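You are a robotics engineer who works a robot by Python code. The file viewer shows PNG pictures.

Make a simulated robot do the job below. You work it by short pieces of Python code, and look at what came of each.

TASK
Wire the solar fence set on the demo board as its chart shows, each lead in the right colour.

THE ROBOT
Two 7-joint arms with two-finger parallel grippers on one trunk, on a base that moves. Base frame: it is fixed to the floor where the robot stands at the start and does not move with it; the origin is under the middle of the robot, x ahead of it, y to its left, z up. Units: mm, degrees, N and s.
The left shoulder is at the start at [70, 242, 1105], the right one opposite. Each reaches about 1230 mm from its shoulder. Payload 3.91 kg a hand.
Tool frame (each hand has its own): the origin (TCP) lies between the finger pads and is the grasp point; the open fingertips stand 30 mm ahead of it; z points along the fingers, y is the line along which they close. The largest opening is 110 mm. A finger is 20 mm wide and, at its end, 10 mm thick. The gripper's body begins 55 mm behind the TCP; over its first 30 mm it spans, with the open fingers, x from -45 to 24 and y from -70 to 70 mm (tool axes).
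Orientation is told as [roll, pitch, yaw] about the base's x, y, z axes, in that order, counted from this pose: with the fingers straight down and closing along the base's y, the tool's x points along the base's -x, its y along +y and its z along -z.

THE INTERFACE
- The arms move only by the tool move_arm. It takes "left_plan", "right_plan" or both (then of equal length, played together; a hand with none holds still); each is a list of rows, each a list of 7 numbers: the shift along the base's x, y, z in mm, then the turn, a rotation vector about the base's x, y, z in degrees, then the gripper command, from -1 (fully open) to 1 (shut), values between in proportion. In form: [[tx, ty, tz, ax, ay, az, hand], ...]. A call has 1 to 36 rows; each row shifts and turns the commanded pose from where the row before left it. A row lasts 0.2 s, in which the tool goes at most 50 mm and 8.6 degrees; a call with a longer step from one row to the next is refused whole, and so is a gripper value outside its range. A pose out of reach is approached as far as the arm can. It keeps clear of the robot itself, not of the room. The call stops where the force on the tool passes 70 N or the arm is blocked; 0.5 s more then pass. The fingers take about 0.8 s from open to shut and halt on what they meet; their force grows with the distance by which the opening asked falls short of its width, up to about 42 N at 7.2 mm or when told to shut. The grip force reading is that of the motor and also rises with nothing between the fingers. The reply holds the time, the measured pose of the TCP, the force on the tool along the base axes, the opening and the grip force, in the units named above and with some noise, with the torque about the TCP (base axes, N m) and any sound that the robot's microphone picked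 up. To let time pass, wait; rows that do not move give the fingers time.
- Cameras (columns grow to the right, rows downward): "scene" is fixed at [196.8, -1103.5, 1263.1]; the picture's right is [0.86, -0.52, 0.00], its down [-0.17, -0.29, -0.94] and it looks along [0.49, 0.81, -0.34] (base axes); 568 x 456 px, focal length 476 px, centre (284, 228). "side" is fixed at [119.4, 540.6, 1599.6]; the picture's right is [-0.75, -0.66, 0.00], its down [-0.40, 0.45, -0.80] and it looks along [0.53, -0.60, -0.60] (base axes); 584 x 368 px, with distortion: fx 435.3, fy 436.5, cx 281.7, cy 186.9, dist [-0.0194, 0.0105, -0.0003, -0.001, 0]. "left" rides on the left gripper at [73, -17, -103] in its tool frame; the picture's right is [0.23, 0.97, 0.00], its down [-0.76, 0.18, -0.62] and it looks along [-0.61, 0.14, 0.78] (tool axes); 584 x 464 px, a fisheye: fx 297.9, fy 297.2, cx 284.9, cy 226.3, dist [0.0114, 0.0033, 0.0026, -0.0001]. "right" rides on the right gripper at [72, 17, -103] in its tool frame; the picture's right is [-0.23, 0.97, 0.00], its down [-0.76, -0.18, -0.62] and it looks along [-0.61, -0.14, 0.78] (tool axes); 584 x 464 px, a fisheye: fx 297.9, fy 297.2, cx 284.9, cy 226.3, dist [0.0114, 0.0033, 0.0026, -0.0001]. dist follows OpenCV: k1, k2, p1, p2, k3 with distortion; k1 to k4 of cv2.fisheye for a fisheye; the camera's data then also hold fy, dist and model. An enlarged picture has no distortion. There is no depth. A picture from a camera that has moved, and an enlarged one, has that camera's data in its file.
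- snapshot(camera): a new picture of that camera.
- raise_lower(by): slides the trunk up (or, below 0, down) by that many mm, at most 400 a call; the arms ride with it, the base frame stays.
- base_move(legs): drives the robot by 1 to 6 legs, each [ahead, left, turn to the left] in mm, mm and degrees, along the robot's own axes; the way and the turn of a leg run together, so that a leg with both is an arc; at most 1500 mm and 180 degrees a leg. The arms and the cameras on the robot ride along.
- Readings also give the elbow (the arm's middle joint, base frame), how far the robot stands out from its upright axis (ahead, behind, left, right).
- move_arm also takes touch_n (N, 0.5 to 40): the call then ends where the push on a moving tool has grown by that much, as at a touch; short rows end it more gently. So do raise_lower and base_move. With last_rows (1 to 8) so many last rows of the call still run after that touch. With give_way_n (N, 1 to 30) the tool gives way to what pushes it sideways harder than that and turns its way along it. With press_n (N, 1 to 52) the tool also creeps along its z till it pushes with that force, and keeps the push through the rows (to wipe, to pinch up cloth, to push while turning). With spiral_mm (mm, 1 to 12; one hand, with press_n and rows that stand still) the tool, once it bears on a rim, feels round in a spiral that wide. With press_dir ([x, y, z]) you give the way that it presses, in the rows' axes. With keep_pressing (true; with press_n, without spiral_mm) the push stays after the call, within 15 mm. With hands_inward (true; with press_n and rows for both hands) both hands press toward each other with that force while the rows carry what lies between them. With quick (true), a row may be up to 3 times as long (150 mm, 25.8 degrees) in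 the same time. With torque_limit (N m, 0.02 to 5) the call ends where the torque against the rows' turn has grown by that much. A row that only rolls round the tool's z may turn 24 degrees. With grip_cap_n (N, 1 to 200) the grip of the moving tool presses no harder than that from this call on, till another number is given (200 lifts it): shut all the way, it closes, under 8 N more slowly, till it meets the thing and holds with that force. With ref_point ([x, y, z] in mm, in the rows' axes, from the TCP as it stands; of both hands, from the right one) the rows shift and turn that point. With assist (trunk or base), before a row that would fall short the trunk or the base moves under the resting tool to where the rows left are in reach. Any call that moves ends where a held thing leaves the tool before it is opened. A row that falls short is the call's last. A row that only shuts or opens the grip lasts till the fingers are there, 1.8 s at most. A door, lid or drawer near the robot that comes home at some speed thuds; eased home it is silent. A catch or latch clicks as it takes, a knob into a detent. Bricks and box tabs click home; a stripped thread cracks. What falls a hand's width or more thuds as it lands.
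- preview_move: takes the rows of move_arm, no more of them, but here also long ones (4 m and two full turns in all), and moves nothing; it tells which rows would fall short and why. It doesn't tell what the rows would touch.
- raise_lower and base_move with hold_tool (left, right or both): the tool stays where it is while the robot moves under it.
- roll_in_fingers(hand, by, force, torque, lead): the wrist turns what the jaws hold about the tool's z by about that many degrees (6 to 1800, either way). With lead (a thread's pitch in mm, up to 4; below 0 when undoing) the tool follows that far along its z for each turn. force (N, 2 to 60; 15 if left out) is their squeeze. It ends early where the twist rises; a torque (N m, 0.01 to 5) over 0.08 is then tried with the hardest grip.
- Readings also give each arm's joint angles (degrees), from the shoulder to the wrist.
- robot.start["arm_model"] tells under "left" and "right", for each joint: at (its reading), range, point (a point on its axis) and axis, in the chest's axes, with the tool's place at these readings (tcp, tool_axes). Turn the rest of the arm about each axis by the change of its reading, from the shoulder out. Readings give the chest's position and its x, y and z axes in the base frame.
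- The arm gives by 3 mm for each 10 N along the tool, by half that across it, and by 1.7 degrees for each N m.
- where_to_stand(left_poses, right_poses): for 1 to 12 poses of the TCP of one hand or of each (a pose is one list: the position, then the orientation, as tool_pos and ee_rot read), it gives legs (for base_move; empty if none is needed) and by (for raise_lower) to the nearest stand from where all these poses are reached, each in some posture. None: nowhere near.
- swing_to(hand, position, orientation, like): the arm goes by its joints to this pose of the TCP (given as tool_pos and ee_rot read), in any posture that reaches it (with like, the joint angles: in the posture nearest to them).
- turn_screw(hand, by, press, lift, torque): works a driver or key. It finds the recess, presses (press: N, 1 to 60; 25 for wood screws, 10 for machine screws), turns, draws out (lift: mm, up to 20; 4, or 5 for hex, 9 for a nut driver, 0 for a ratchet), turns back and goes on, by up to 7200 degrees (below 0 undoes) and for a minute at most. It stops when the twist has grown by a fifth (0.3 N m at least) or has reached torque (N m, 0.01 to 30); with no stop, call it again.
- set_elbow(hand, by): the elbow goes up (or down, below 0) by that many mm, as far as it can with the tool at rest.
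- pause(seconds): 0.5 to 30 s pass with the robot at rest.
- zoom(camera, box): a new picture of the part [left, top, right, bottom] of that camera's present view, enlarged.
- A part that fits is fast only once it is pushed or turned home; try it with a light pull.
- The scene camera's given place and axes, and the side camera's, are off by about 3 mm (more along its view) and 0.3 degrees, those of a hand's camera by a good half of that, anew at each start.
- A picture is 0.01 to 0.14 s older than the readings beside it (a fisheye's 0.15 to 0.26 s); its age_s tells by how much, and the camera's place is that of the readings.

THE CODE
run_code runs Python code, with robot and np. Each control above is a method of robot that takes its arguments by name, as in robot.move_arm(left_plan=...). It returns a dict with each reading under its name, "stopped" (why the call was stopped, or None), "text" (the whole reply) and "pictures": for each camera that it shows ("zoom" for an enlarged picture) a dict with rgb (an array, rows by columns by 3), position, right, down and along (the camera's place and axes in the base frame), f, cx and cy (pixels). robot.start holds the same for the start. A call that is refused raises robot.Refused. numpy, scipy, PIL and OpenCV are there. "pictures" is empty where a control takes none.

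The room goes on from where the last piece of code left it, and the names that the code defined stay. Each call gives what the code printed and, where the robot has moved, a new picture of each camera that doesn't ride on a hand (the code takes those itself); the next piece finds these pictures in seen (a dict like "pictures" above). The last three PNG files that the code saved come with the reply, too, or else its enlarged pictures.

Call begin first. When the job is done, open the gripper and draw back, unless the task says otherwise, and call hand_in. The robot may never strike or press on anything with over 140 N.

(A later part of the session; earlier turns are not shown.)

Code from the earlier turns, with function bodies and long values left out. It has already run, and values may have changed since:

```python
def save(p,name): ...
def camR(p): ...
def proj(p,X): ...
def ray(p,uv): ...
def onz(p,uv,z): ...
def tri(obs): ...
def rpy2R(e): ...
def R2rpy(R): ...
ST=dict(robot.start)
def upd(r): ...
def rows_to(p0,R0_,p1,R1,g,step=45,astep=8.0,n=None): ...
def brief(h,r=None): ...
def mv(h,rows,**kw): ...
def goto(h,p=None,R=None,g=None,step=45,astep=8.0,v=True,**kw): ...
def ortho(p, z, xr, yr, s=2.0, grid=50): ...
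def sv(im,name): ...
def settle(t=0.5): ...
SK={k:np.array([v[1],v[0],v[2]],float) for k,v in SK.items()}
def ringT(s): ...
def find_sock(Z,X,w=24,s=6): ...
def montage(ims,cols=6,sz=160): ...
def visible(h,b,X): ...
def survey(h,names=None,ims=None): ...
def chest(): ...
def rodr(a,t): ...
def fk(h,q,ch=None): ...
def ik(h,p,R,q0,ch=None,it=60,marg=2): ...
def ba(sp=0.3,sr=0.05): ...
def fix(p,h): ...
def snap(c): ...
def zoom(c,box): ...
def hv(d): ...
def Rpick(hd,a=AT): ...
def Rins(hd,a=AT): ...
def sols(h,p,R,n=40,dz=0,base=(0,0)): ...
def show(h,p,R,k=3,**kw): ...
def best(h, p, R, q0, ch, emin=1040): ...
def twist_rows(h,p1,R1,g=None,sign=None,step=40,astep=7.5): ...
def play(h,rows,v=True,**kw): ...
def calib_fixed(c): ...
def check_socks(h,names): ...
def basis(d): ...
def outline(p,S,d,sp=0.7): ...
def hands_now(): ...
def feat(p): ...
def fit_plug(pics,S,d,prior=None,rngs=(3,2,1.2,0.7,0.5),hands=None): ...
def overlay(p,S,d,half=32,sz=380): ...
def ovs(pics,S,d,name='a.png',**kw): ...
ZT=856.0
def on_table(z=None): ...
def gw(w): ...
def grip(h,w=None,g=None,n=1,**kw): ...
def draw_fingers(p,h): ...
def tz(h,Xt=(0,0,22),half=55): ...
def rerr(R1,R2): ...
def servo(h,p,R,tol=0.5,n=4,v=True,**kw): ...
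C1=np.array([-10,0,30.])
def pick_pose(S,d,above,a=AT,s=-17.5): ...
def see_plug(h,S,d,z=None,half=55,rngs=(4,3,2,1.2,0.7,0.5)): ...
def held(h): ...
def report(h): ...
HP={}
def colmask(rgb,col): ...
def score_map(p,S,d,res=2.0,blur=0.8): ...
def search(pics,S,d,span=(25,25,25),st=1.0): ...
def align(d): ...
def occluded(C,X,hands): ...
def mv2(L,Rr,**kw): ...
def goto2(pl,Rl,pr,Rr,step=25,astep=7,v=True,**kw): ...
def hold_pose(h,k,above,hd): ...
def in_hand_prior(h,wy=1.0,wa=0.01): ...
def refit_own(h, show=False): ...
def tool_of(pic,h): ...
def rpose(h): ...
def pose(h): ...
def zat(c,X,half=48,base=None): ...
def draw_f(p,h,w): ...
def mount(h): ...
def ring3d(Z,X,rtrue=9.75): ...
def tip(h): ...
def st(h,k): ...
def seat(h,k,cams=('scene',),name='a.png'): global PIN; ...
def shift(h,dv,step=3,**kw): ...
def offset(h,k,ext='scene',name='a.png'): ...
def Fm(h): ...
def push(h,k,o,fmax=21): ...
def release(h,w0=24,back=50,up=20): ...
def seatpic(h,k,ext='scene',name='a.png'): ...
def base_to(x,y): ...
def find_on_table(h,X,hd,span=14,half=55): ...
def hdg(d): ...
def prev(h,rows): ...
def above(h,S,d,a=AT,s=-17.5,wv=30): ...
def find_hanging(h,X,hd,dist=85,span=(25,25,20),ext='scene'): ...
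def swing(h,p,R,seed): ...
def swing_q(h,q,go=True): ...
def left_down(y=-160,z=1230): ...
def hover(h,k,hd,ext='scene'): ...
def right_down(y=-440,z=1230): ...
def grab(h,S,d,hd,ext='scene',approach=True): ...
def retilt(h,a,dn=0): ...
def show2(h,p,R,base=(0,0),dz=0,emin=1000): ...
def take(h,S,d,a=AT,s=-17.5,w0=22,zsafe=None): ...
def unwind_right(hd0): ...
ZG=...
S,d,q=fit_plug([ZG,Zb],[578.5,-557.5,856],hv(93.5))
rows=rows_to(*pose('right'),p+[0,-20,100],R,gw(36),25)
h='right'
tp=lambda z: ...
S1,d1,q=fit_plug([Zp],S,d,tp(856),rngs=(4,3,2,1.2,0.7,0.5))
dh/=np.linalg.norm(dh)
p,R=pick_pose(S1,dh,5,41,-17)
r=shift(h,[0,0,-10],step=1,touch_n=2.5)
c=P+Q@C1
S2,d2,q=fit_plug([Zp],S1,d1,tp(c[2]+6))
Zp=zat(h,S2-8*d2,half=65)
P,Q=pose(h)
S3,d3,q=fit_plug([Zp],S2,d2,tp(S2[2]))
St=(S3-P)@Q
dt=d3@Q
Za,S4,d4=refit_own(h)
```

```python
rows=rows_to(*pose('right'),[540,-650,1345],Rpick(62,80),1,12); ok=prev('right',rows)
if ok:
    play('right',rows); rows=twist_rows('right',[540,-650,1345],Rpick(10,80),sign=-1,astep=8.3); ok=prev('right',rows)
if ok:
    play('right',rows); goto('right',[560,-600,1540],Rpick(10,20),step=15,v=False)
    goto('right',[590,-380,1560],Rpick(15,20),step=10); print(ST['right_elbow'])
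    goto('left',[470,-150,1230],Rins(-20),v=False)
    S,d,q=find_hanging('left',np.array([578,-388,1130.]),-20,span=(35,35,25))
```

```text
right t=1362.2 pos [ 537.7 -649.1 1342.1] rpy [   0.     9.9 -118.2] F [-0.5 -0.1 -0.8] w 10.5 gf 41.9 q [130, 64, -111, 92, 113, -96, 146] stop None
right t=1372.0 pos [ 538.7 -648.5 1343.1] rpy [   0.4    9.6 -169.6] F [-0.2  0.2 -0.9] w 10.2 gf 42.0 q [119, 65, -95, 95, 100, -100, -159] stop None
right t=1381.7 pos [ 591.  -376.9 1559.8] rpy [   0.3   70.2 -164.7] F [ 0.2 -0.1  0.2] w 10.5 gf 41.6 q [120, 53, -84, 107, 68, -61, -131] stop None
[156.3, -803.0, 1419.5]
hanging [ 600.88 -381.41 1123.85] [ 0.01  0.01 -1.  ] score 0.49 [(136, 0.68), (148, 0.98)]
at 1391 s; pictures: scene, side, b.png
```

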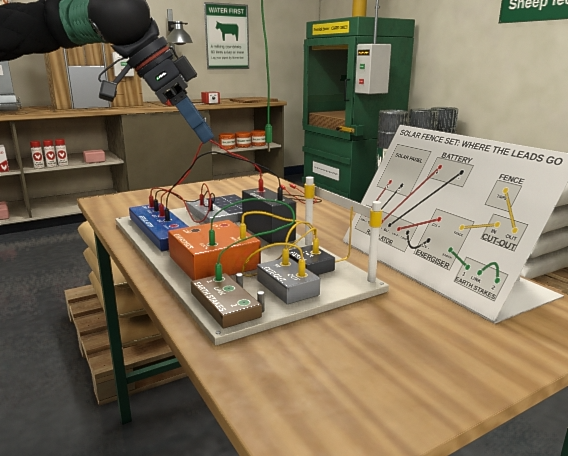

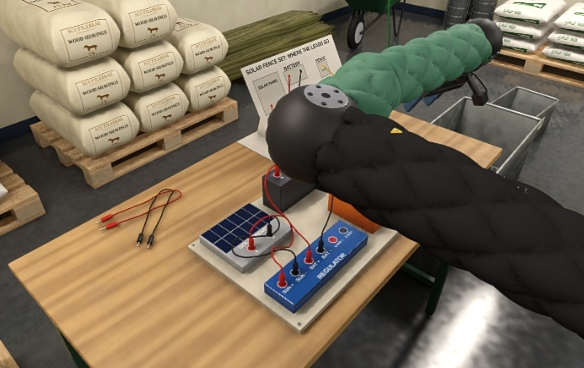

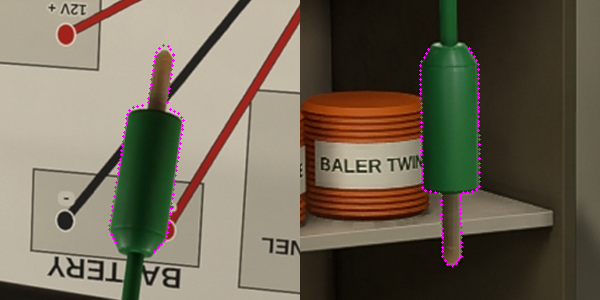

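```python
ok=grab('left',S,d,-20)
if ok:
    right_down(y=-520,z=1240)
    p,R=hold_pose('left','LINK',11,-8)
    goto2(p+[-15,0,170],R,[580,-690,1170],Rins(20),step=15,v=False)
    goto2(p+[-5,0,40],R,[590,-680,1080],Rins(20),step=12,touch_n=6); print(ST['left_elbow'],ST['right_elbow'])
    o=hover('left','LINK',-8)
```

```text
seat [-6.74 -0.26 50.24] [0.54 0.   0.84] own-both [-2.34  0.14 -0.32] [(134, 0.46), (124, 0.95)] [(133, 0.98)]
  seat [ 9.58 -0.95 38.85] [0.55 0.01 0.84] own-both [-1.22  0.09  0.47] [(135, 0.59), (75, 0.93)] [(134, 0.99)]
left held: shoulder [ 9.58  0.   38.85] a 33.3 side 0.0
grip 10.2 42.2
own [ 9.54  0.27 38.79] [0.55 0.   0.84] [(52, 0.96)]
right t=1411.9 pos [ 589.4 -519.9 1240.2] rpy [  0.1 -33.2  19.8] F [-0.1  0.  -0.3] w 10.5 gf 42.1 q [105, 65, -90, 108, 86, -71, 26] stop None
[347.3, 273.3, 1359.5] [106.5, -865.5, 1306.8]
left t=1423.0 pos [ 476.1 -424.5  993.6] rpy [ -0.6 -33.3  -7.8] F [-0.6  0.9 -0.5] w 10.2 gf 42.1 q [93, 4, -102, 102, 56, -80, 97] stop None
right t=1423.0 pos [ 590.6 -677.5 1081.6] rpy [  0.1 -33.1  20.1] F [ 0.7 -0.5 -0.7] w 10.5 gf 41.8 q [92, 75, -92, 103, 85, -57, 10] stop None
apart 292.0
[393.8, 86.9, 1261.9] [21.5, -906.0, 1248.2]
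  own [-0.53  0.33 12.01] ring 9.77 q 1.00 [(54, 0.89)] X3-SK [ 1.31 -0.74  0.04]
  scene [ 0.02 -0.01 11.85] [ 0.  0. -1.] [(60, 0.98)]
  both [-0.02  0.31 11.7 ]
at 1426 s; pictures: scene, side, b.png, a.png
```

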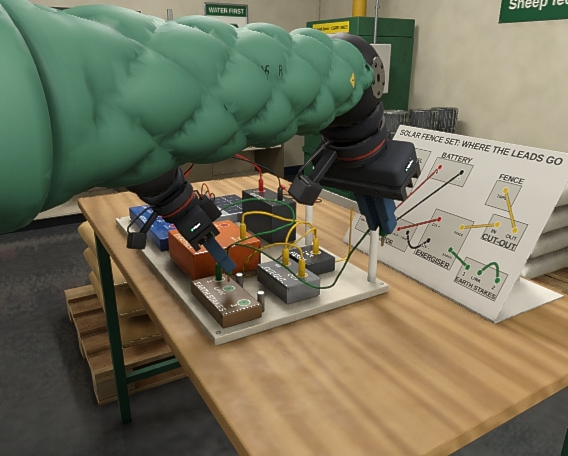

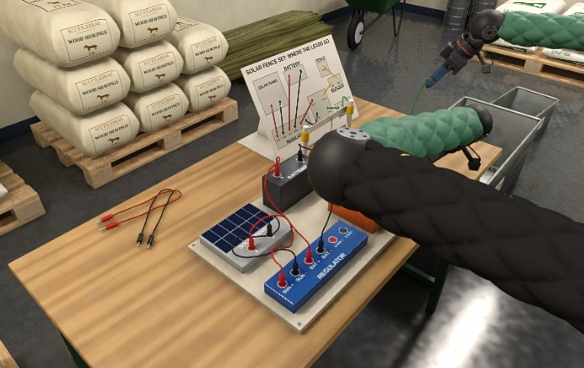

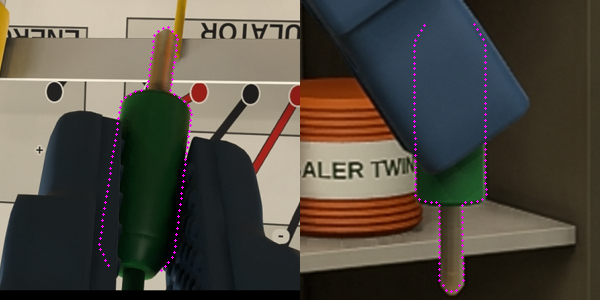

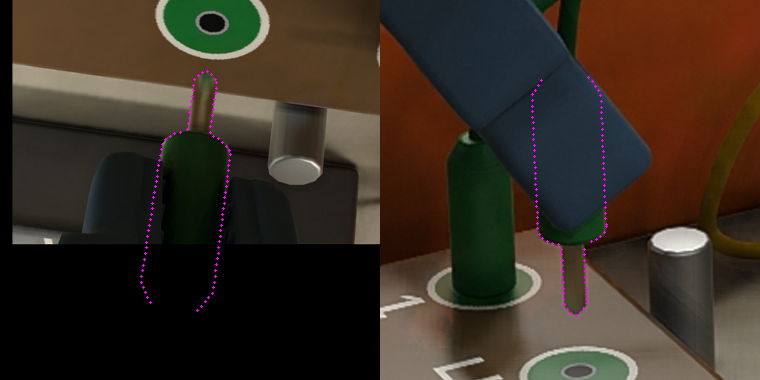

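```python
ok=push('left','LINK',o); print(ok)
if ok:
    release('left',w0=21); seatpic('left','LINK',name='b.png')
    goto('left',[380,-380,1080],Rins(-8),step=15,v=False,touch_n=5); print(ST['stopped'])
    goto('left',[380,-200,1200],Rins(-15),v=False); goto('left',[450,250,1230],Rins(-15),v=False)
    p,R=hold_pose('right','S2',11,8)
    goto('right',p+[0,-70,90],R,step=15,v=False); goto('right',p+[0,0,35],R,step=10,touch_n=5,v=False); print(ST['stopped'])
    o=hover('right','S2',8); sv(zat('right',SK['S2']+[0,0,5],half=120)['rgb'][::-1,::-1],'c.png')
```

```text
depth 3.8 [ 0.85 -2.49 -0.39] touch
  depth 4.8 [ 2.33 -4.29  3.7 ] None
  depth 8.7 [ 0.64 -2.92  2.58] None
  depth 9.7 [ 0.79 -1.98  5.61] None
  depth 11.8 [ 0.95 -2.2   9.93] None
  depth 16.0 [ 1.15 -1.92  8.1 ] None
  depth 16.1 [ 1.11 -3.54 16.17] None
  depth 16.4 [ 1.91 -2.   19.37] None
  depth 16.3 [ 2.15 -1.31 24.33] None
  eased: depth 16.2 [ 1.25 -3.09  0.49]
True
released None [-0.27 -0.23  0.03]
None
None
  own [-1.99 -1.23 11.23] ring 9.75 q 1.00 [(41, 0.93)] X3-SK [ 1.92  0.03 -0.19]
  scene [-3.5   0.06 12.23] [ 0.  0. -1.] [(32, 1.0)]
  both [-3.7  -1.18 12.32]
  own [ 1.55 -0.02 11.79] ring 9.79 q 1.00 [(41, 0.98)] X3-SK [ 0.72 -0.33  0.22]
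  scene [ 0.13  1.21 12.73] [ 0.  0. -1.] [(32, 0.97)]
  both [-0.06  0.03 12.82]
at 1471 s; pictures: scene, side, b.png, a.png, c.png
```

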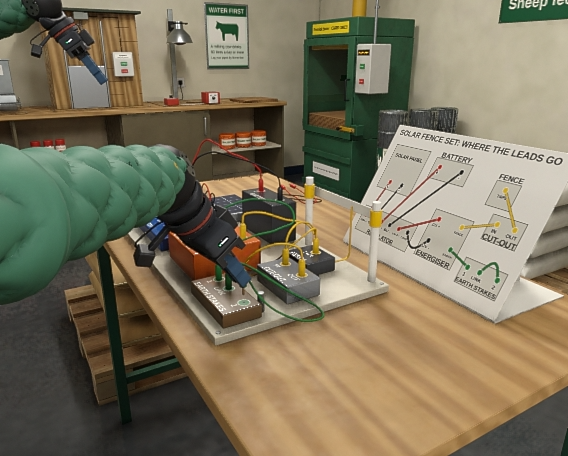

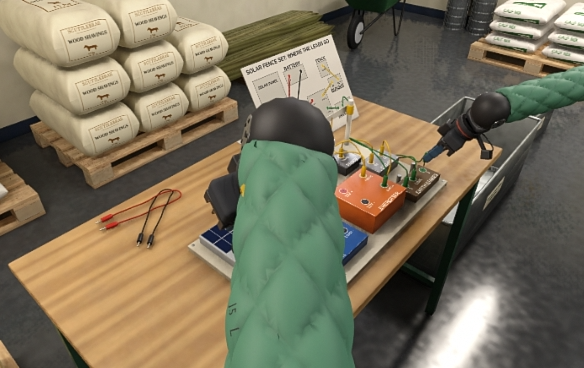

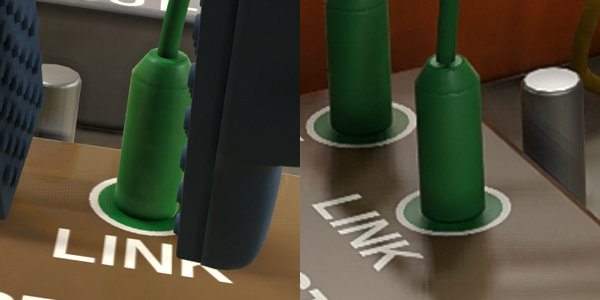

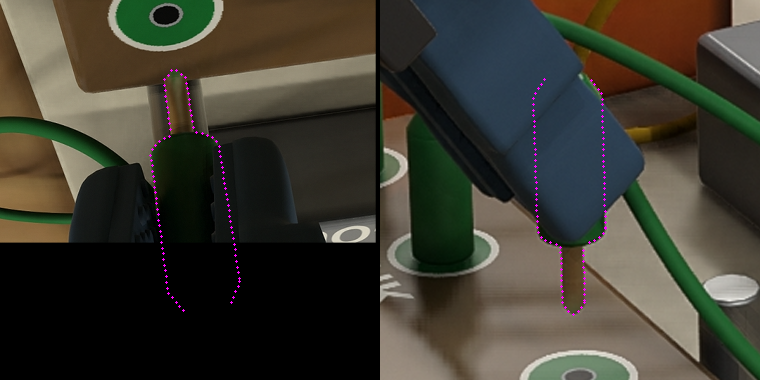

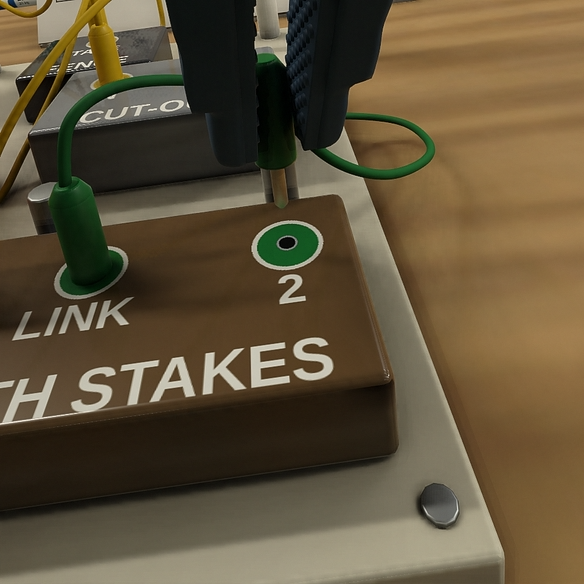

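```python
ok=push('right','S2',o); print(ok)
if ok:
    release('right',w0=22); seatpic('right','S2')
    goto('right',[400,-560,1060],Rins(8),step=15,v=False,touch_n=5); print(ST['stopped'])
    goto('right',[330,-760,1250],Rins(15),v=False); sv(zoom('scene',[140,170,390,370]),'b.png')
    base_to(0,0)
    rows=rows_to(*pose('left'),[930,140,1080],rpy2R([0,10,0]),-1,30)
    if prev('left',rows): play('left',rows); settle(1); print(ST['left_elbow'])
    ZF=zat('left',[960,120,855],half=140); sv(ortho(ZF,ZT,(830,1060),(-20,270),3,grid=20),'c.png')
```

```text
depth 4.1 [ 0.49 -0.02  1.33] None
  depth 6.0 [ 0.29 -1.65  3.58] None
  depth 9.0 [ 1.58 -0.4   2.35] None
  depth 10.4 [ 0.81 -1.98  5.3 ] None
  depth 14.8 [ 2.45 -2.76  4.9 ] None
  depth 16.4 [ 2.66 -0.53  9.13] None
  depth 15.9 [ 1.97 -1.71 16.25] None
  depth 16.5 [ 1.61 -1.65 20.86] None
  depth 16.6 [ 1.27 -2.16 23.22] None
  eased: depth 16.5 [4.22 2.42 4.17]
True
released None [-0.14  0.19  0.25]
None
base [-8.1, 0.7, -0.1] None
left t=1508.3 pos [ 930.4  138.1 1075.9] rpy [0.1 9.9 0.3] F [-0.1  0.1 -0.1] w 110.1 gf 0.0 q [95, 27, -94, 70, 101, -96, 43] stop None
[562.4, 452.3, 1271.1]
at 1509 s; pictures: scene, side, a.png, b.png, c.png
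```

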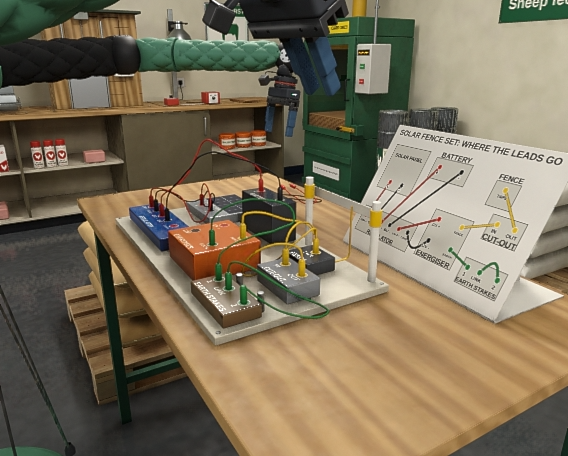

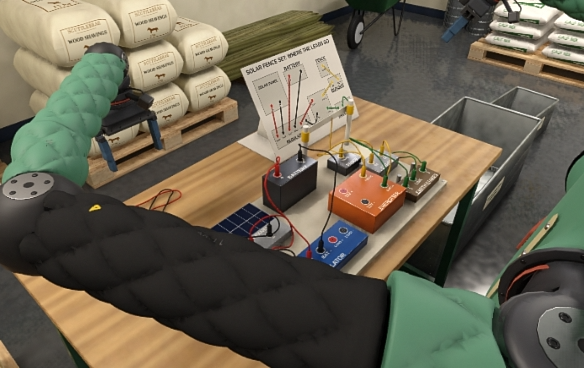

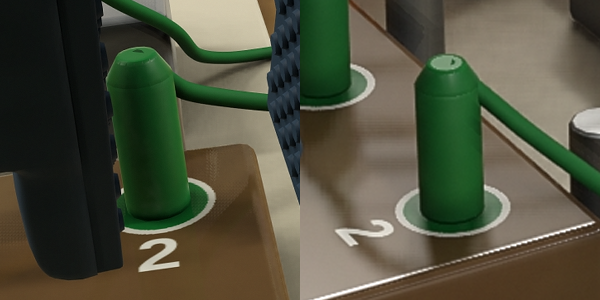

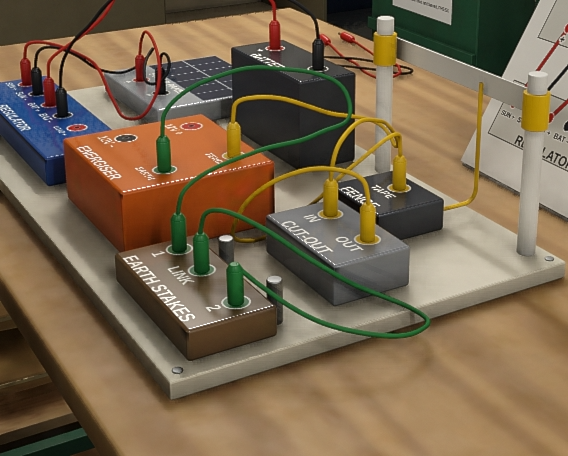

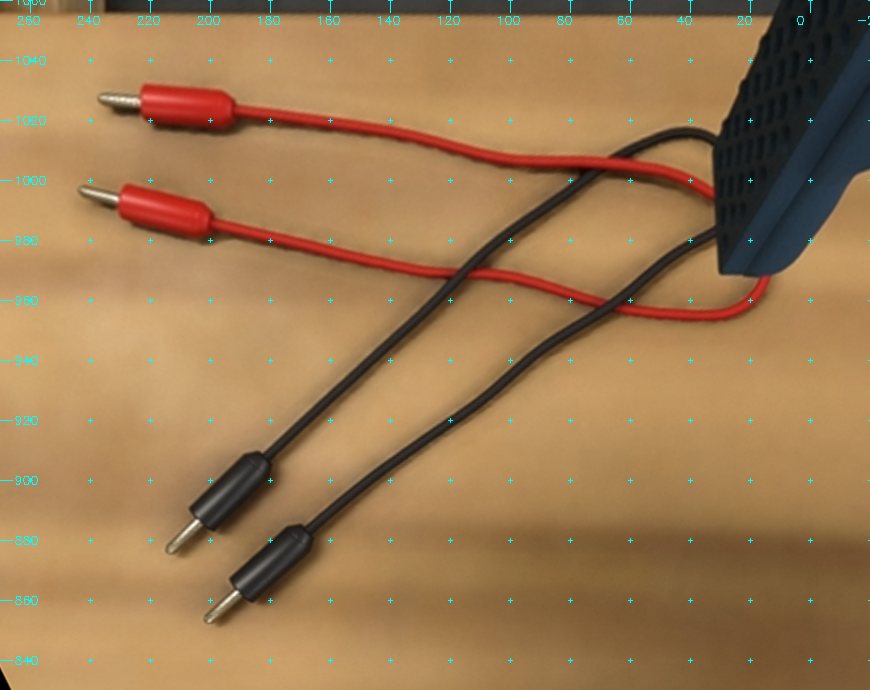

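```python
h='left'
def vpose(S,d,above,s=-13):
    R=Rpick(hdg(d),90); c=S+s*hv(hdg(d)); c[2]=S[2]-6+above; return c-R@[0,0,30],R
S,d,q=fit_plug([ZF],[887,202.5,ZT],hv(135),on_table(),hands=[]); print(S,hdg(d),q)
p,R=vpose(S,d,22); rows=rows_to(*pose(h),p+[0,0,60],R,gw(36),25)
if prev(h,rows+rows_to(p+[0,0,60],R,p-[0,0,22],R,0,20)):
    play(h,rows); goto(h,p,R,step=15); settle(1); print(ST['left_elbow'])
    S,d,Zp=see_plug(h,S,d,half=70); ovs([Zp],S,d,half=40)
```

```text
[886.69 203.17 856.  ] 133.5472773951414 [(167, 0.83)]
left t=1511.0 pos [895.2 194.6 961.4] rpy [  0.2   0.1 -46.9] F [-1.5  0.2  0.8] w 36.1 gf 0.1 q [89, 36, -97, 83, 90, -83, 0] stop None
left t=1512.5 pos [896.6 194.1 901.5] rpy [ -0.3   0.2 -46.3] F [ 1.5 -0.6  0.7] w 36.1 gf 0.1 q [86, 35, -98, 81, 88, -79, 0] stop None
[521.5, 528.5, 1190.7]
plug [886.73 204.52 856.  ] hd 132.4 [(141, 0.67)]
at 1514 s; pictures: scene, side, a.png
```

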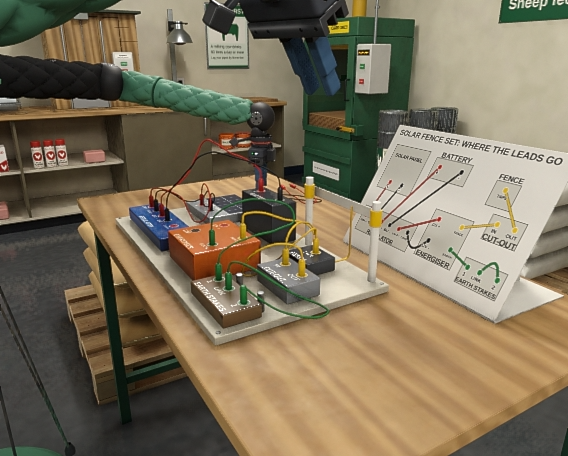

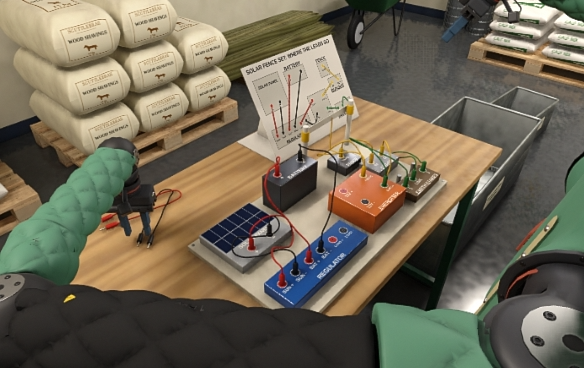

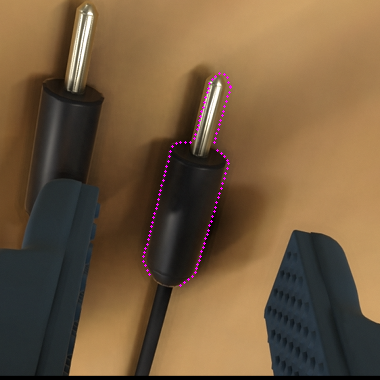

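```python
def vtake(h,S,d,w0=18.5):
    grip(h,w0); p,R=vpose(S,d,6); goto(h,p,R,step=4,touch_n=4,v=False)
    if ST['stopped']: print('early',ST['stopped']); return False
    r=shift(h,[0,0,-10],step=1,touch_n=2.5); s_=r['stopped']; settle(); P,Q=pose(h); c=P+Q@[0,0,30]; print('touch',bool(s_),c,Fm(h))
    if not s_ or abs(c[2]-850)>2.8: return False
    shift(h,[0,0,0.8+max(Fm(h)[2],0)*0.35]); grip(h,g=1,n=2); settle(); print('grip',ST[h+'_grip_width'],ST[h+'_grasp_force'])
    return 9.5<ST[h+'_grip_width']<11.8
ok=vtake(h,S-[0,0.6,0],d)
if ok:
    shift(h,[-10,10,40],step=8); goto(h,[790,320,960],Rpick(125,90),step=10,v=False)
    ims=[zat('side',[930,150,860],half=70)['rgb']]
    goto(h,[700,330,1120],Rpick(100,90),step=10); settle(); ims.append(zat('side',[880,200,860],half=90)['rgb'])
    sv(np.concatenate(ims,1),'a.png')
```

```text
touch True [896.49 193.29 851.34] [-0.69  0.92  1.59]
grip 10.4 42.1
left t=1529.6 pos [ 700.9  333.5 1119.2] rpy [  0.    0.1 -79.8] F [-0.9  0.1  0.1] w 10.4 gf 41.7 q [98, 61, -91, 112, 96, -94, -29] stop None
at 1530 s; pictures: scene, side, a.png
```

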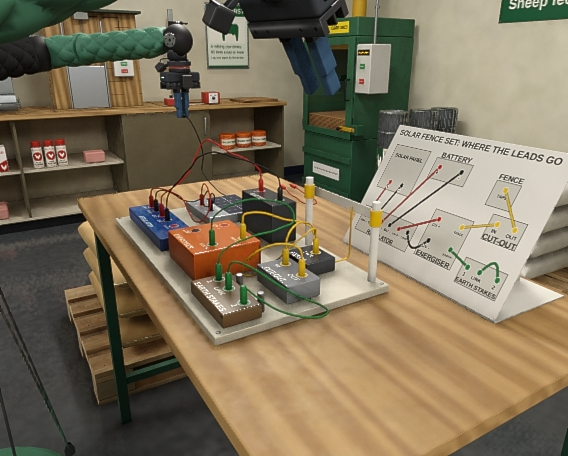

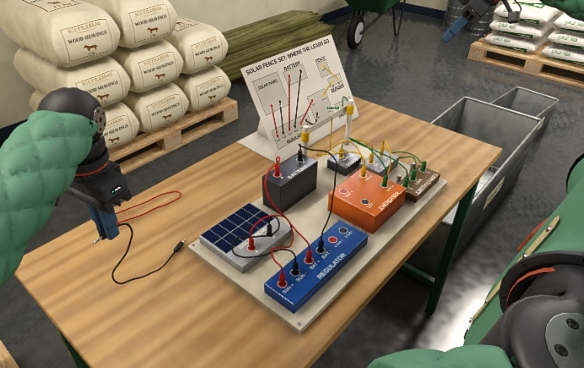

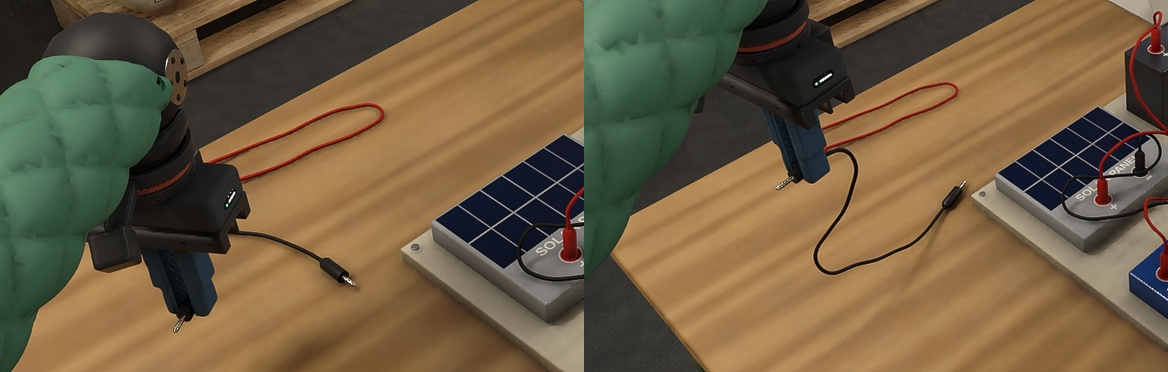

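```python
def lay(h,y,xe=830):
    for P_,R_,stp in (([560,y,1310],Rpick(0,65),12),([545,y,1290],Rpick(0,65),8)):
        rows=rows_to(*pose(h),P_,R_,1,stp,5)
        if not prev(h,rows): return False
        play(h,rows,v=False); settle(2)
    goto(h,[580,y,1220],Rpick(0,70),step=8,v=False); goto(h,[700,y,1050],Rpick(0,85),step=10,v=False); goto(h,[xe,y,905],Rpick(0,90),step=10,v=False)
    r=shift(h,[0,0,-32],step=1.5,touch_n=2.5); print(r['stopped']); settle(); print(pose(h)[0])
    shift(h,[0,0,1]); grip(h,24); settle(); shift(h,[0,0,50],step=8); return True
goto(h,[620,340,1260],Rpick(40,80),step=12,astep=5,v=False)
ok=lay(h,350); brief(h)
goto(h,[930,200,1050],Rpick(60,90),g=gw(40),step=25); settle(); sv(zoom('side',[0,160,260,368]),'a.png')
```

```text
stopped in row 18 (left hand): the force on the tool changed by as much as was asked; the commanded pose now lies on the row's line, as far along as the tool got
[829.82 351.   882.16]
left t=1564.3 pos [829.9 349.9 932.2] rpy [  -0.1   -0.2 -180. ] F [-0.5  0.1  0.5] w 24.2 gf 0.1 q [86, 52, -95, 92, 87, -82, -139] stop None
left t=1566.5 pos [ 929.1  197.9 1049. ] rpy [  -0.2   -0.1 -120.1] F [-0.2 -0.5 -0.4] w 40.5 gf 0.0 q [93, 34, -94, 77, 93, -88, -77] stop None
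at 1567 s; pictures: scene, side, a.png
```

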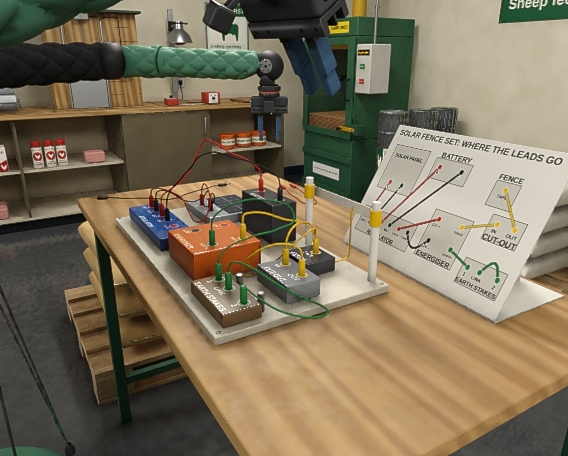

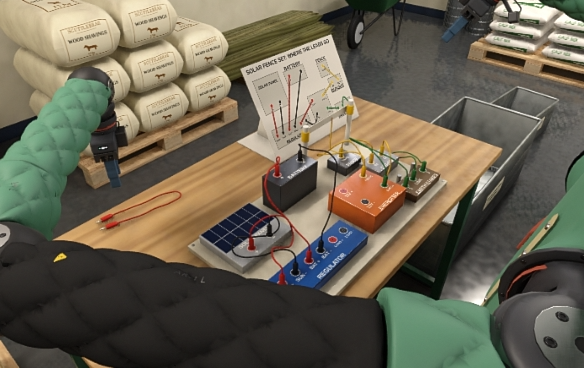

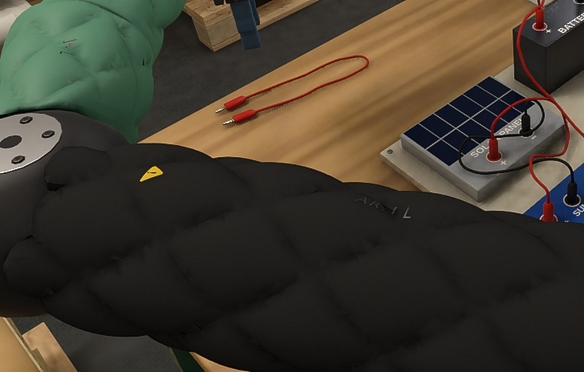

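```python
S=np.array([993,229,ZT]); d=hv(76)
p,R=vpose(S,d,22); rows=rows_to(*pose(h),p+[0,0,60],R,gw(36),25)
if prev(h,rows+rows_to(p+[0,0,60],R,p-[0,0,22],R,0,20)):
    play(h,rows); goto(h,p,R,step=15); settle(1); print(ST['left_elbow'])
    S,d,Zp=find_on_table(h,S,76,span=8,half=70); ovs([Zp],S,d,half=40,sz=300)
```

```text
left t=1568.5 pos [991.4 216.7 959.4] rpy [   0.4    0.  -103.8] F [ 0.2  0.1 -0.3] w 36.3 gf 0.0 q [87, 29, -93, 64, 90, -84, -69] stop None
left t=1569.8 pos [991.8 213.9 902.3] rpy [   0.     0.1 -103.8] F [ 0.8  0.  -0.4] w 36.3 gf 0.1 q [84, 28, -94, 62, 88, -81, -69] stop None
[555.4, 465.9, 1176.8]
plug [995.13 229.79 856.  ] hd 76.2 score 0.63 [(143, 0.91)]
at 1571 s; pictures: scene, side, a.png
```

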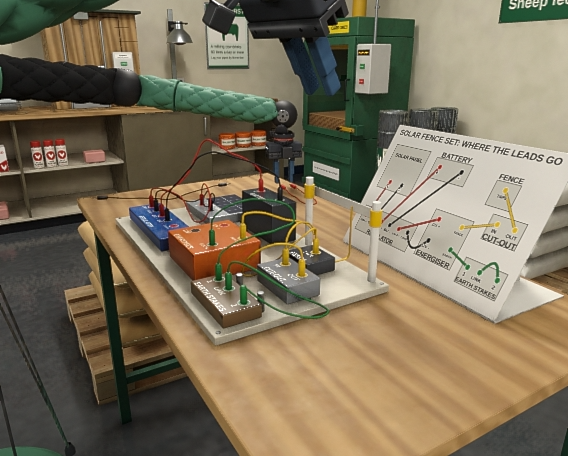

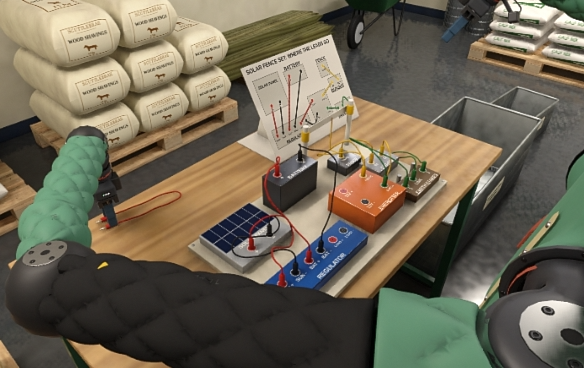

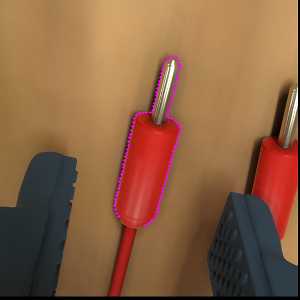

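```python
ok=vtake(h,S,d,20)
if ok:
    shift(h,[-10,0,40],step=8); goto(h,[900,230,1100],Rpick(60,90),step=12,v=False)
    goto(h,[800,240,1330],Rpick(20,70),step=10,astep=5,v=False); settle(2)
    ok=lay(h,245); brief(h)
    goto(h,[800,300,1080],Rpick(0,60),g=gw(50),step=25,v=False)
    base_to(-220,-150)
    goto(h,[700,300,1080],Rpick(0,50),step=25); settle(1)
    B=snap(h); sv(ortho(B,ZT,(600,950),(120,450),2),'a.png')
```

```text
touch True [992.86 216.26 851.03] [-0.03 -0.04 -0.16]
grip 10.2 42.1
stopped in row 17 (left hand): the force on the tool changed by as much as was asked; the commanded pose now lies on the row's line, as far along as the tool got
[828.25 245.57 881.71]
left t=1622.5 pos [831.4 244.4 930.8] rpy [  -0.2   -0.2 -180. ] F [-0.4  0.5 -0.1] w 24.4 gf 0.1 q [85, 44, -94, 93, 85, -82, -131] stop None
base [-224.3, -146.0, 0.4] None
left t=1630.2 pos [ 700.9  297.1 1078. ] rpy [   0.1   40.  -180. ] F [-0.1 -0.9  0.2] w 50.4 gf 0.0 q [89, 61, -90, 96, 64, -57, -138] stop None
at 1631 s; pictures: scene, side, a.png
```

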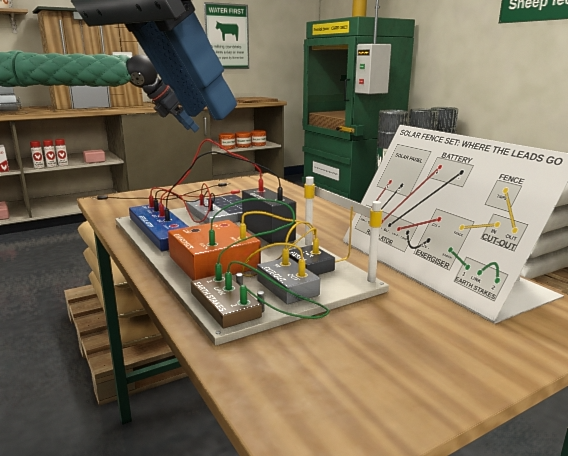

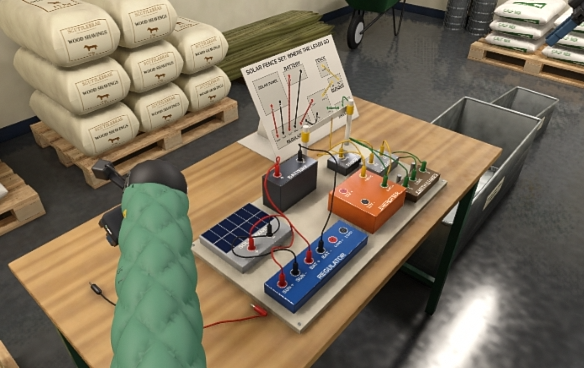

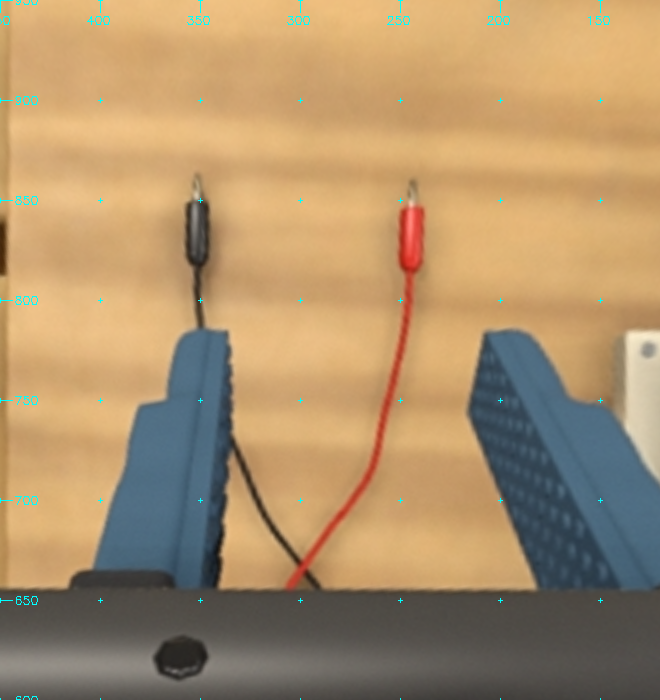

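```python
h='left'; S=np.array([845,244,ZT]); d=hv(-2)
p,R=pick_pose(S,d,60); rows=rows_to(*pose(h),p,R,gw(50),20)
if prev(h,rows+rows_to(p,R,p-[0,0,60],R,0,20)):
    play(h,rows); settle(1); print(ST['left_elbow'])
    S,d,Zp=find_on_table(h,S,-2,span=10); S,d,Zp=above(h,S,d); ok=take(h,S,d); print(ok)
    if ok:
        goto(h,[720,260,1100],Rpick(0),step=15,v=False); goto(h,[620,240,1340],Rpick(0,25),step=12,v=False); settle(1)
        sv(zoom('side',[60,200,320,368]),'c.png')
        goto(h,[640,220,1580],Rpick(-10,20),step=15)
```

```text
left t=1633.7 pos [807.4 244.7 933.9] rpy [  0.4  56.7 178.2] F [ 1.6 -0.2  0.7] w 50.4 gf 0.0 q [76, 50, -90, 83, 35, -35, -120] stop None
[213.3, 487.1, 1150.6]
plug [842.49 244.43 856.  ] hd -1.7 score 0.62 [(136, 0.99)]
left t=1636.8 pos [808.3 243.6 895.3] rpy [ -0.5  56.8 177.9] F [ 0.5 -0.4  0.3] w 30.0 gf 0.1 q [73, 49, -90, 81, 30, -34, -117] stop None
plug [843.16 244.17 856.  ] hd -1.7 [(135, 0.99)]
touch True C1 [825.31 246.53 850.52] [-0.06  0.3   1.39]
  plug [842.32 245.13 856.52] [(133, 0.98)] by size dz -1.5 err [-0.48 -0.9   0.  ] dh -0.2
grip 10.4 41.8 [-0.04 -0.14  0.9 ]
own [ 3.2  -0.04 41.07] [ 0.54 -0.    0.84] [(42, 0.98)]
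True
left t=1662.1 pos [ 639.4  218.1 1579.6] rpy [  0.4  70.  170.4] F [ 0.3  0.4 -0.9] w 10.4 gf 41.7 q [111, 57, -72, 97, 69, -63, -146] stop None
at 1662 s; pictures: scene, side, b.png, a.png, c.png
```

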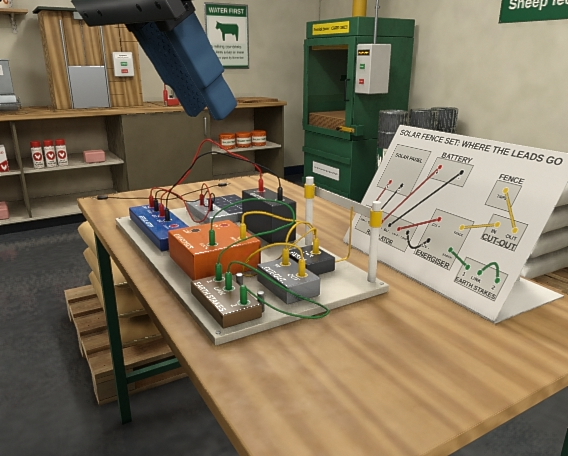

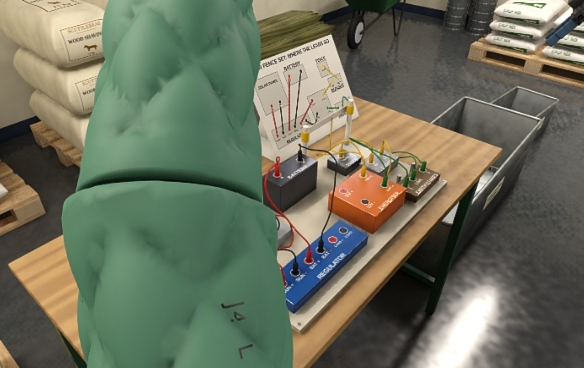

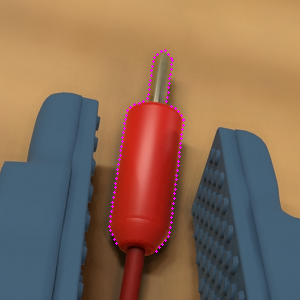

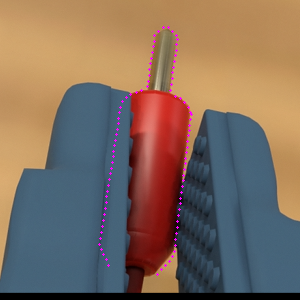

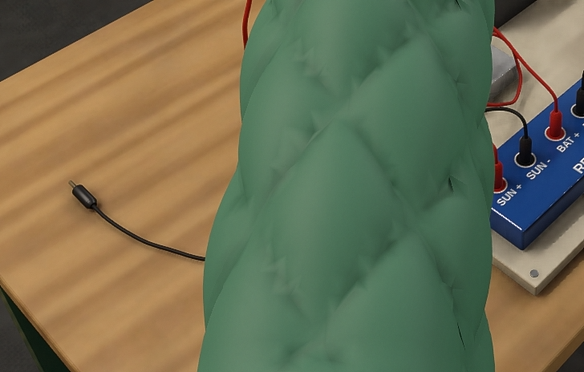

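```python
goto('left',[640,-190,1595],Rpick(-20,20),step=10); print(ST['left_elbow'])
goto('right',[450,-450,1230],Rins(20),v=False)
S,d,q=find_hanging('right',np.array([622,-185,1165.]),20,span=(35,35,25))
```

```text
left t=1671.7 pos [ 638.9 -192.8 1595.5] rpy [ -0.1  70.2 160. ] F [-1.   0.6 -0.6] w 10.4 gf 42.3 q [115, 26, -76, 92, 59, -67, -126] stop None
[297.6, 300.4, 1454.5]
hanging [ 620.25 -183.83 1165.1 ] [ 0.    0.02 -1.  ] score 0.58 [(137, 0.97), (154, 0.88)]
at 1682 s; pictures: scene, side, b.png
```

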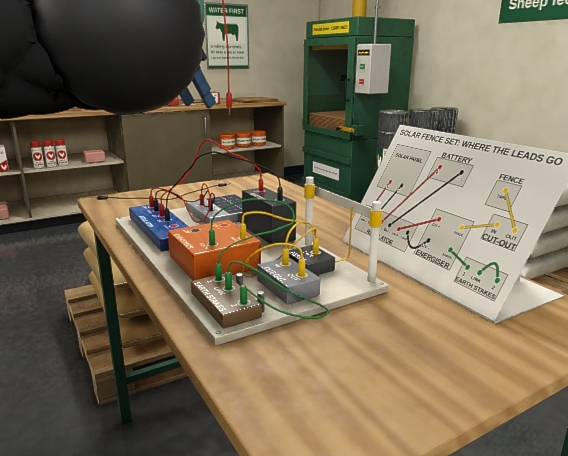

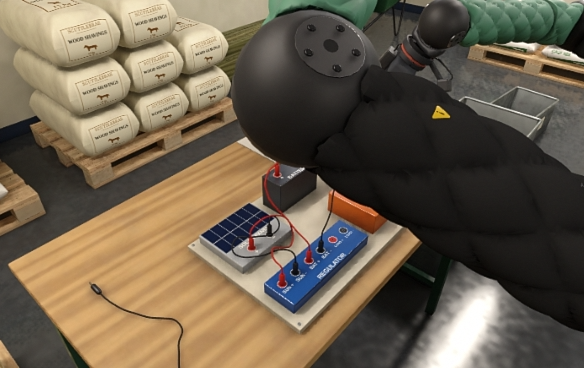

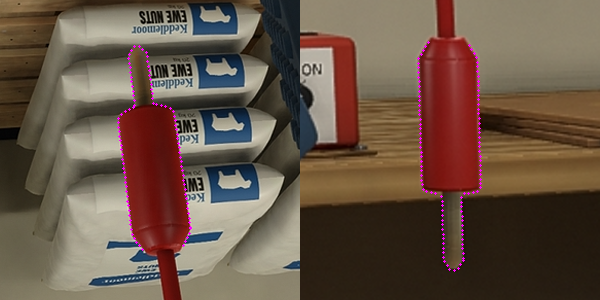

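```python
print(ST['right_elbow'],ST['right_joint angles'])
upd(robot.set_elbow(hand='right',by=70)); settle(); print(ST['right_elbow'])
ok=grab('right',S,d,20)
if ok:
    left_down(y=-70,z=1270)
    p,R=hold_pose('left','LOAD+',11,-5)
    goto2(p+[-25,0,190],R,[600,-340,1210],Rins(15),step=15,v=False)
    goto2(p+[-8,0,40],R,[610,-320,1130],Rins(15),step=12,touch_n=6); print(ST['left_elbow'],ST['right_elbow'])
    o=hover('left','LOAD+',-5)
```

```text
[272.8, -726.7, 1289.1] [96.1, 41.9, -81.7, 117.8, 71.7, -80.4, 57.5]
[261.2, -727.6, 1344.8]
  seat [-5.6  -1.12 50.53] [0.56 0.01 0.83] own-both [-1.63 -0.21 -0.01] [(133, 0.69), (78, 0.99)] [(134, 0.96)]
  seat [ 8.52 -0.   39.62] [0.55 0.01 0.84] own-both [-0.2  -0.05  0.18] [(134, 0.99), (120, 0.78)] [(134, 1.0)]
right held: shoulder [ 8.52  0.   39.62] a 33.3 side 0.0
grip 10.3 42.7
own [ 8.59 -0.16 39.73] [ 0.55 -0.    0.84] [(50, 1.0)]
left t=1702.5 pos [ 600.6  -71.2 1268.8] rpy [  0.  -32.4 -19.8] F [-0.4  0.1 -0.4] w 10.4 gf 42.0 q [87, 36, -64, 106, 69, -91, 45] stop None
[303.2, 384.4, 1235.7] [204.4, -789.3, 1349.6]
left t=1714.3 pos [490.6 -77.9 994.6] rpy [ -0.2 -33.   -4.8] F [0.  0.  0.2] w 10.4 gf 41.8 q [69, 40, -76, 124, 44, -89, 73] stop None
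right t=1714.3 pos [ 610.4 -319.  1131.6] rpy [ -0.3 -32.9  15.3] F [ 0.5 -0.4 -0.6] w 10.3 gf 42.2 q [98, 48, -94, 111, 70, -68, 52] stop None
apart 299.0
[258.5, 414.1, 1095.5] [232.7, -771.6, 1296.5]
  own [-2.52  1.33  8.92] ring 9.91 q 0.97 [(40, 1.0)] X3-SK [0.17 0.07 1.51]
  scene [-0.77  0.59  8.25] [ 0.01 -0.   -1.  ] [(88, 0.93)]
  both [-0.99  1.36  8.04]
  own [-0.69  0.26  8.73] ring 9.83 q 1.00 [(40, 0.97)] X3-SK [ 0.76 -0.13  0.61]
  scene [ 1.22 -0.53  7.97] [ 0.01 -0.   -1.  ] [(85, 0.99)]
  both [0.98 0.3  7.76]
  own [-1.8  -0.14  9.24] ring 9.80 q 1.00 [(40, 0.97)] X3-SK [ 0.36 -0.08  0.37]
  scene [ 0.18 -1.    8.39] [ 0.01 -0.   -1.  ] [(86, 0.97)]
  both [-0.04 -0.11  8.21]
at 1719 s; pictures: scene, side, b.png, a.png
```

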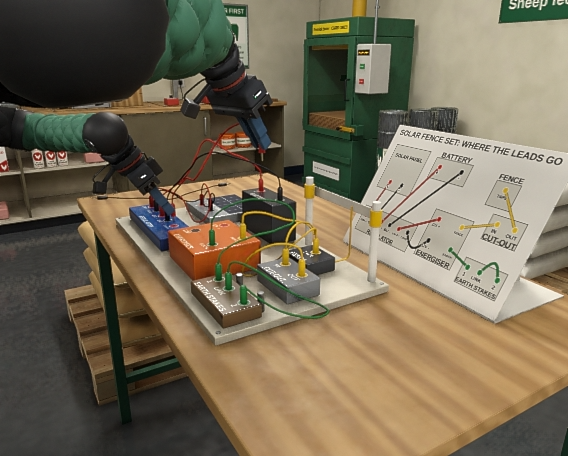

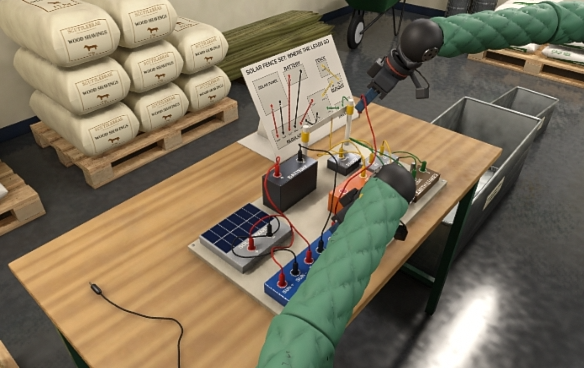

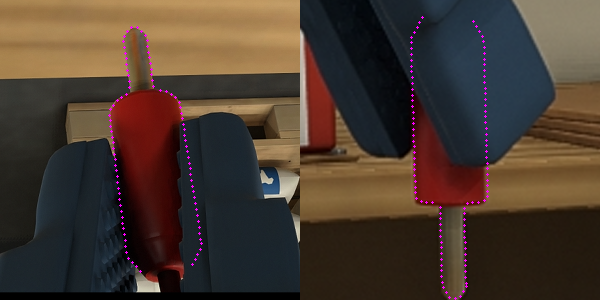

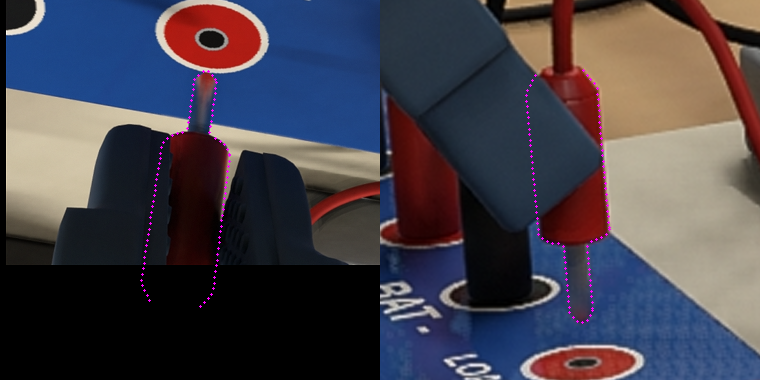

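```python
ok=push('left','LOAD+',o); print(ok)
if ok:
    release('left',w0=22); seatpic('left','LOAD+',name='b.png')
    goto('left',[390,-60,1080],Rins(-5),step=15,v=False,touch_n=5); print(ST['stopped'])
    goto('left',[390,150,1150],Rins(-15),v=False); goto('left',[480,380,1150],Rins(-10),v=False)
    p,R=hold_pose('right','12V+',11,8)
    goto('right',p+[20,-20,100],R,step=12,v=False); goto('right',p+[5,0,40],R,step=10,touch_n=5,v=False); print(ST['stopped']); settle()
    sv(snap('right')['rgb'][::-1,::-1],'a.png'); sv(zoom('side',[260,110,440,280]),'c.png')
```

```text
depth 4.0 [-0.67  0.55  1.51] None
  depth 6.9 [-0.15  0.5   2.47] None
  depth 9.6 [-1.    0.4   2.59] None
  depth 10.2 [-0.95  0.56  6.36] None
  depth 12.5 [-0.99  1.12 11.05] None
  depth 17.0 [-0.94  0.18  8.72] None
  depth 16.4 [-1.33  0.97 14.76] None
  depth 16.9 [-1.37  1.11 19.62] None
  depth 16.7 [-0.83  1.26 24.06] None
  eased: depth 16.4 [-1.21  0.07  2.9 ]
True
released None [ 0.36 -0.03  0.05]
None
None
at 1756 s; pictures: scene, side, b.png, a.png, c.png
```

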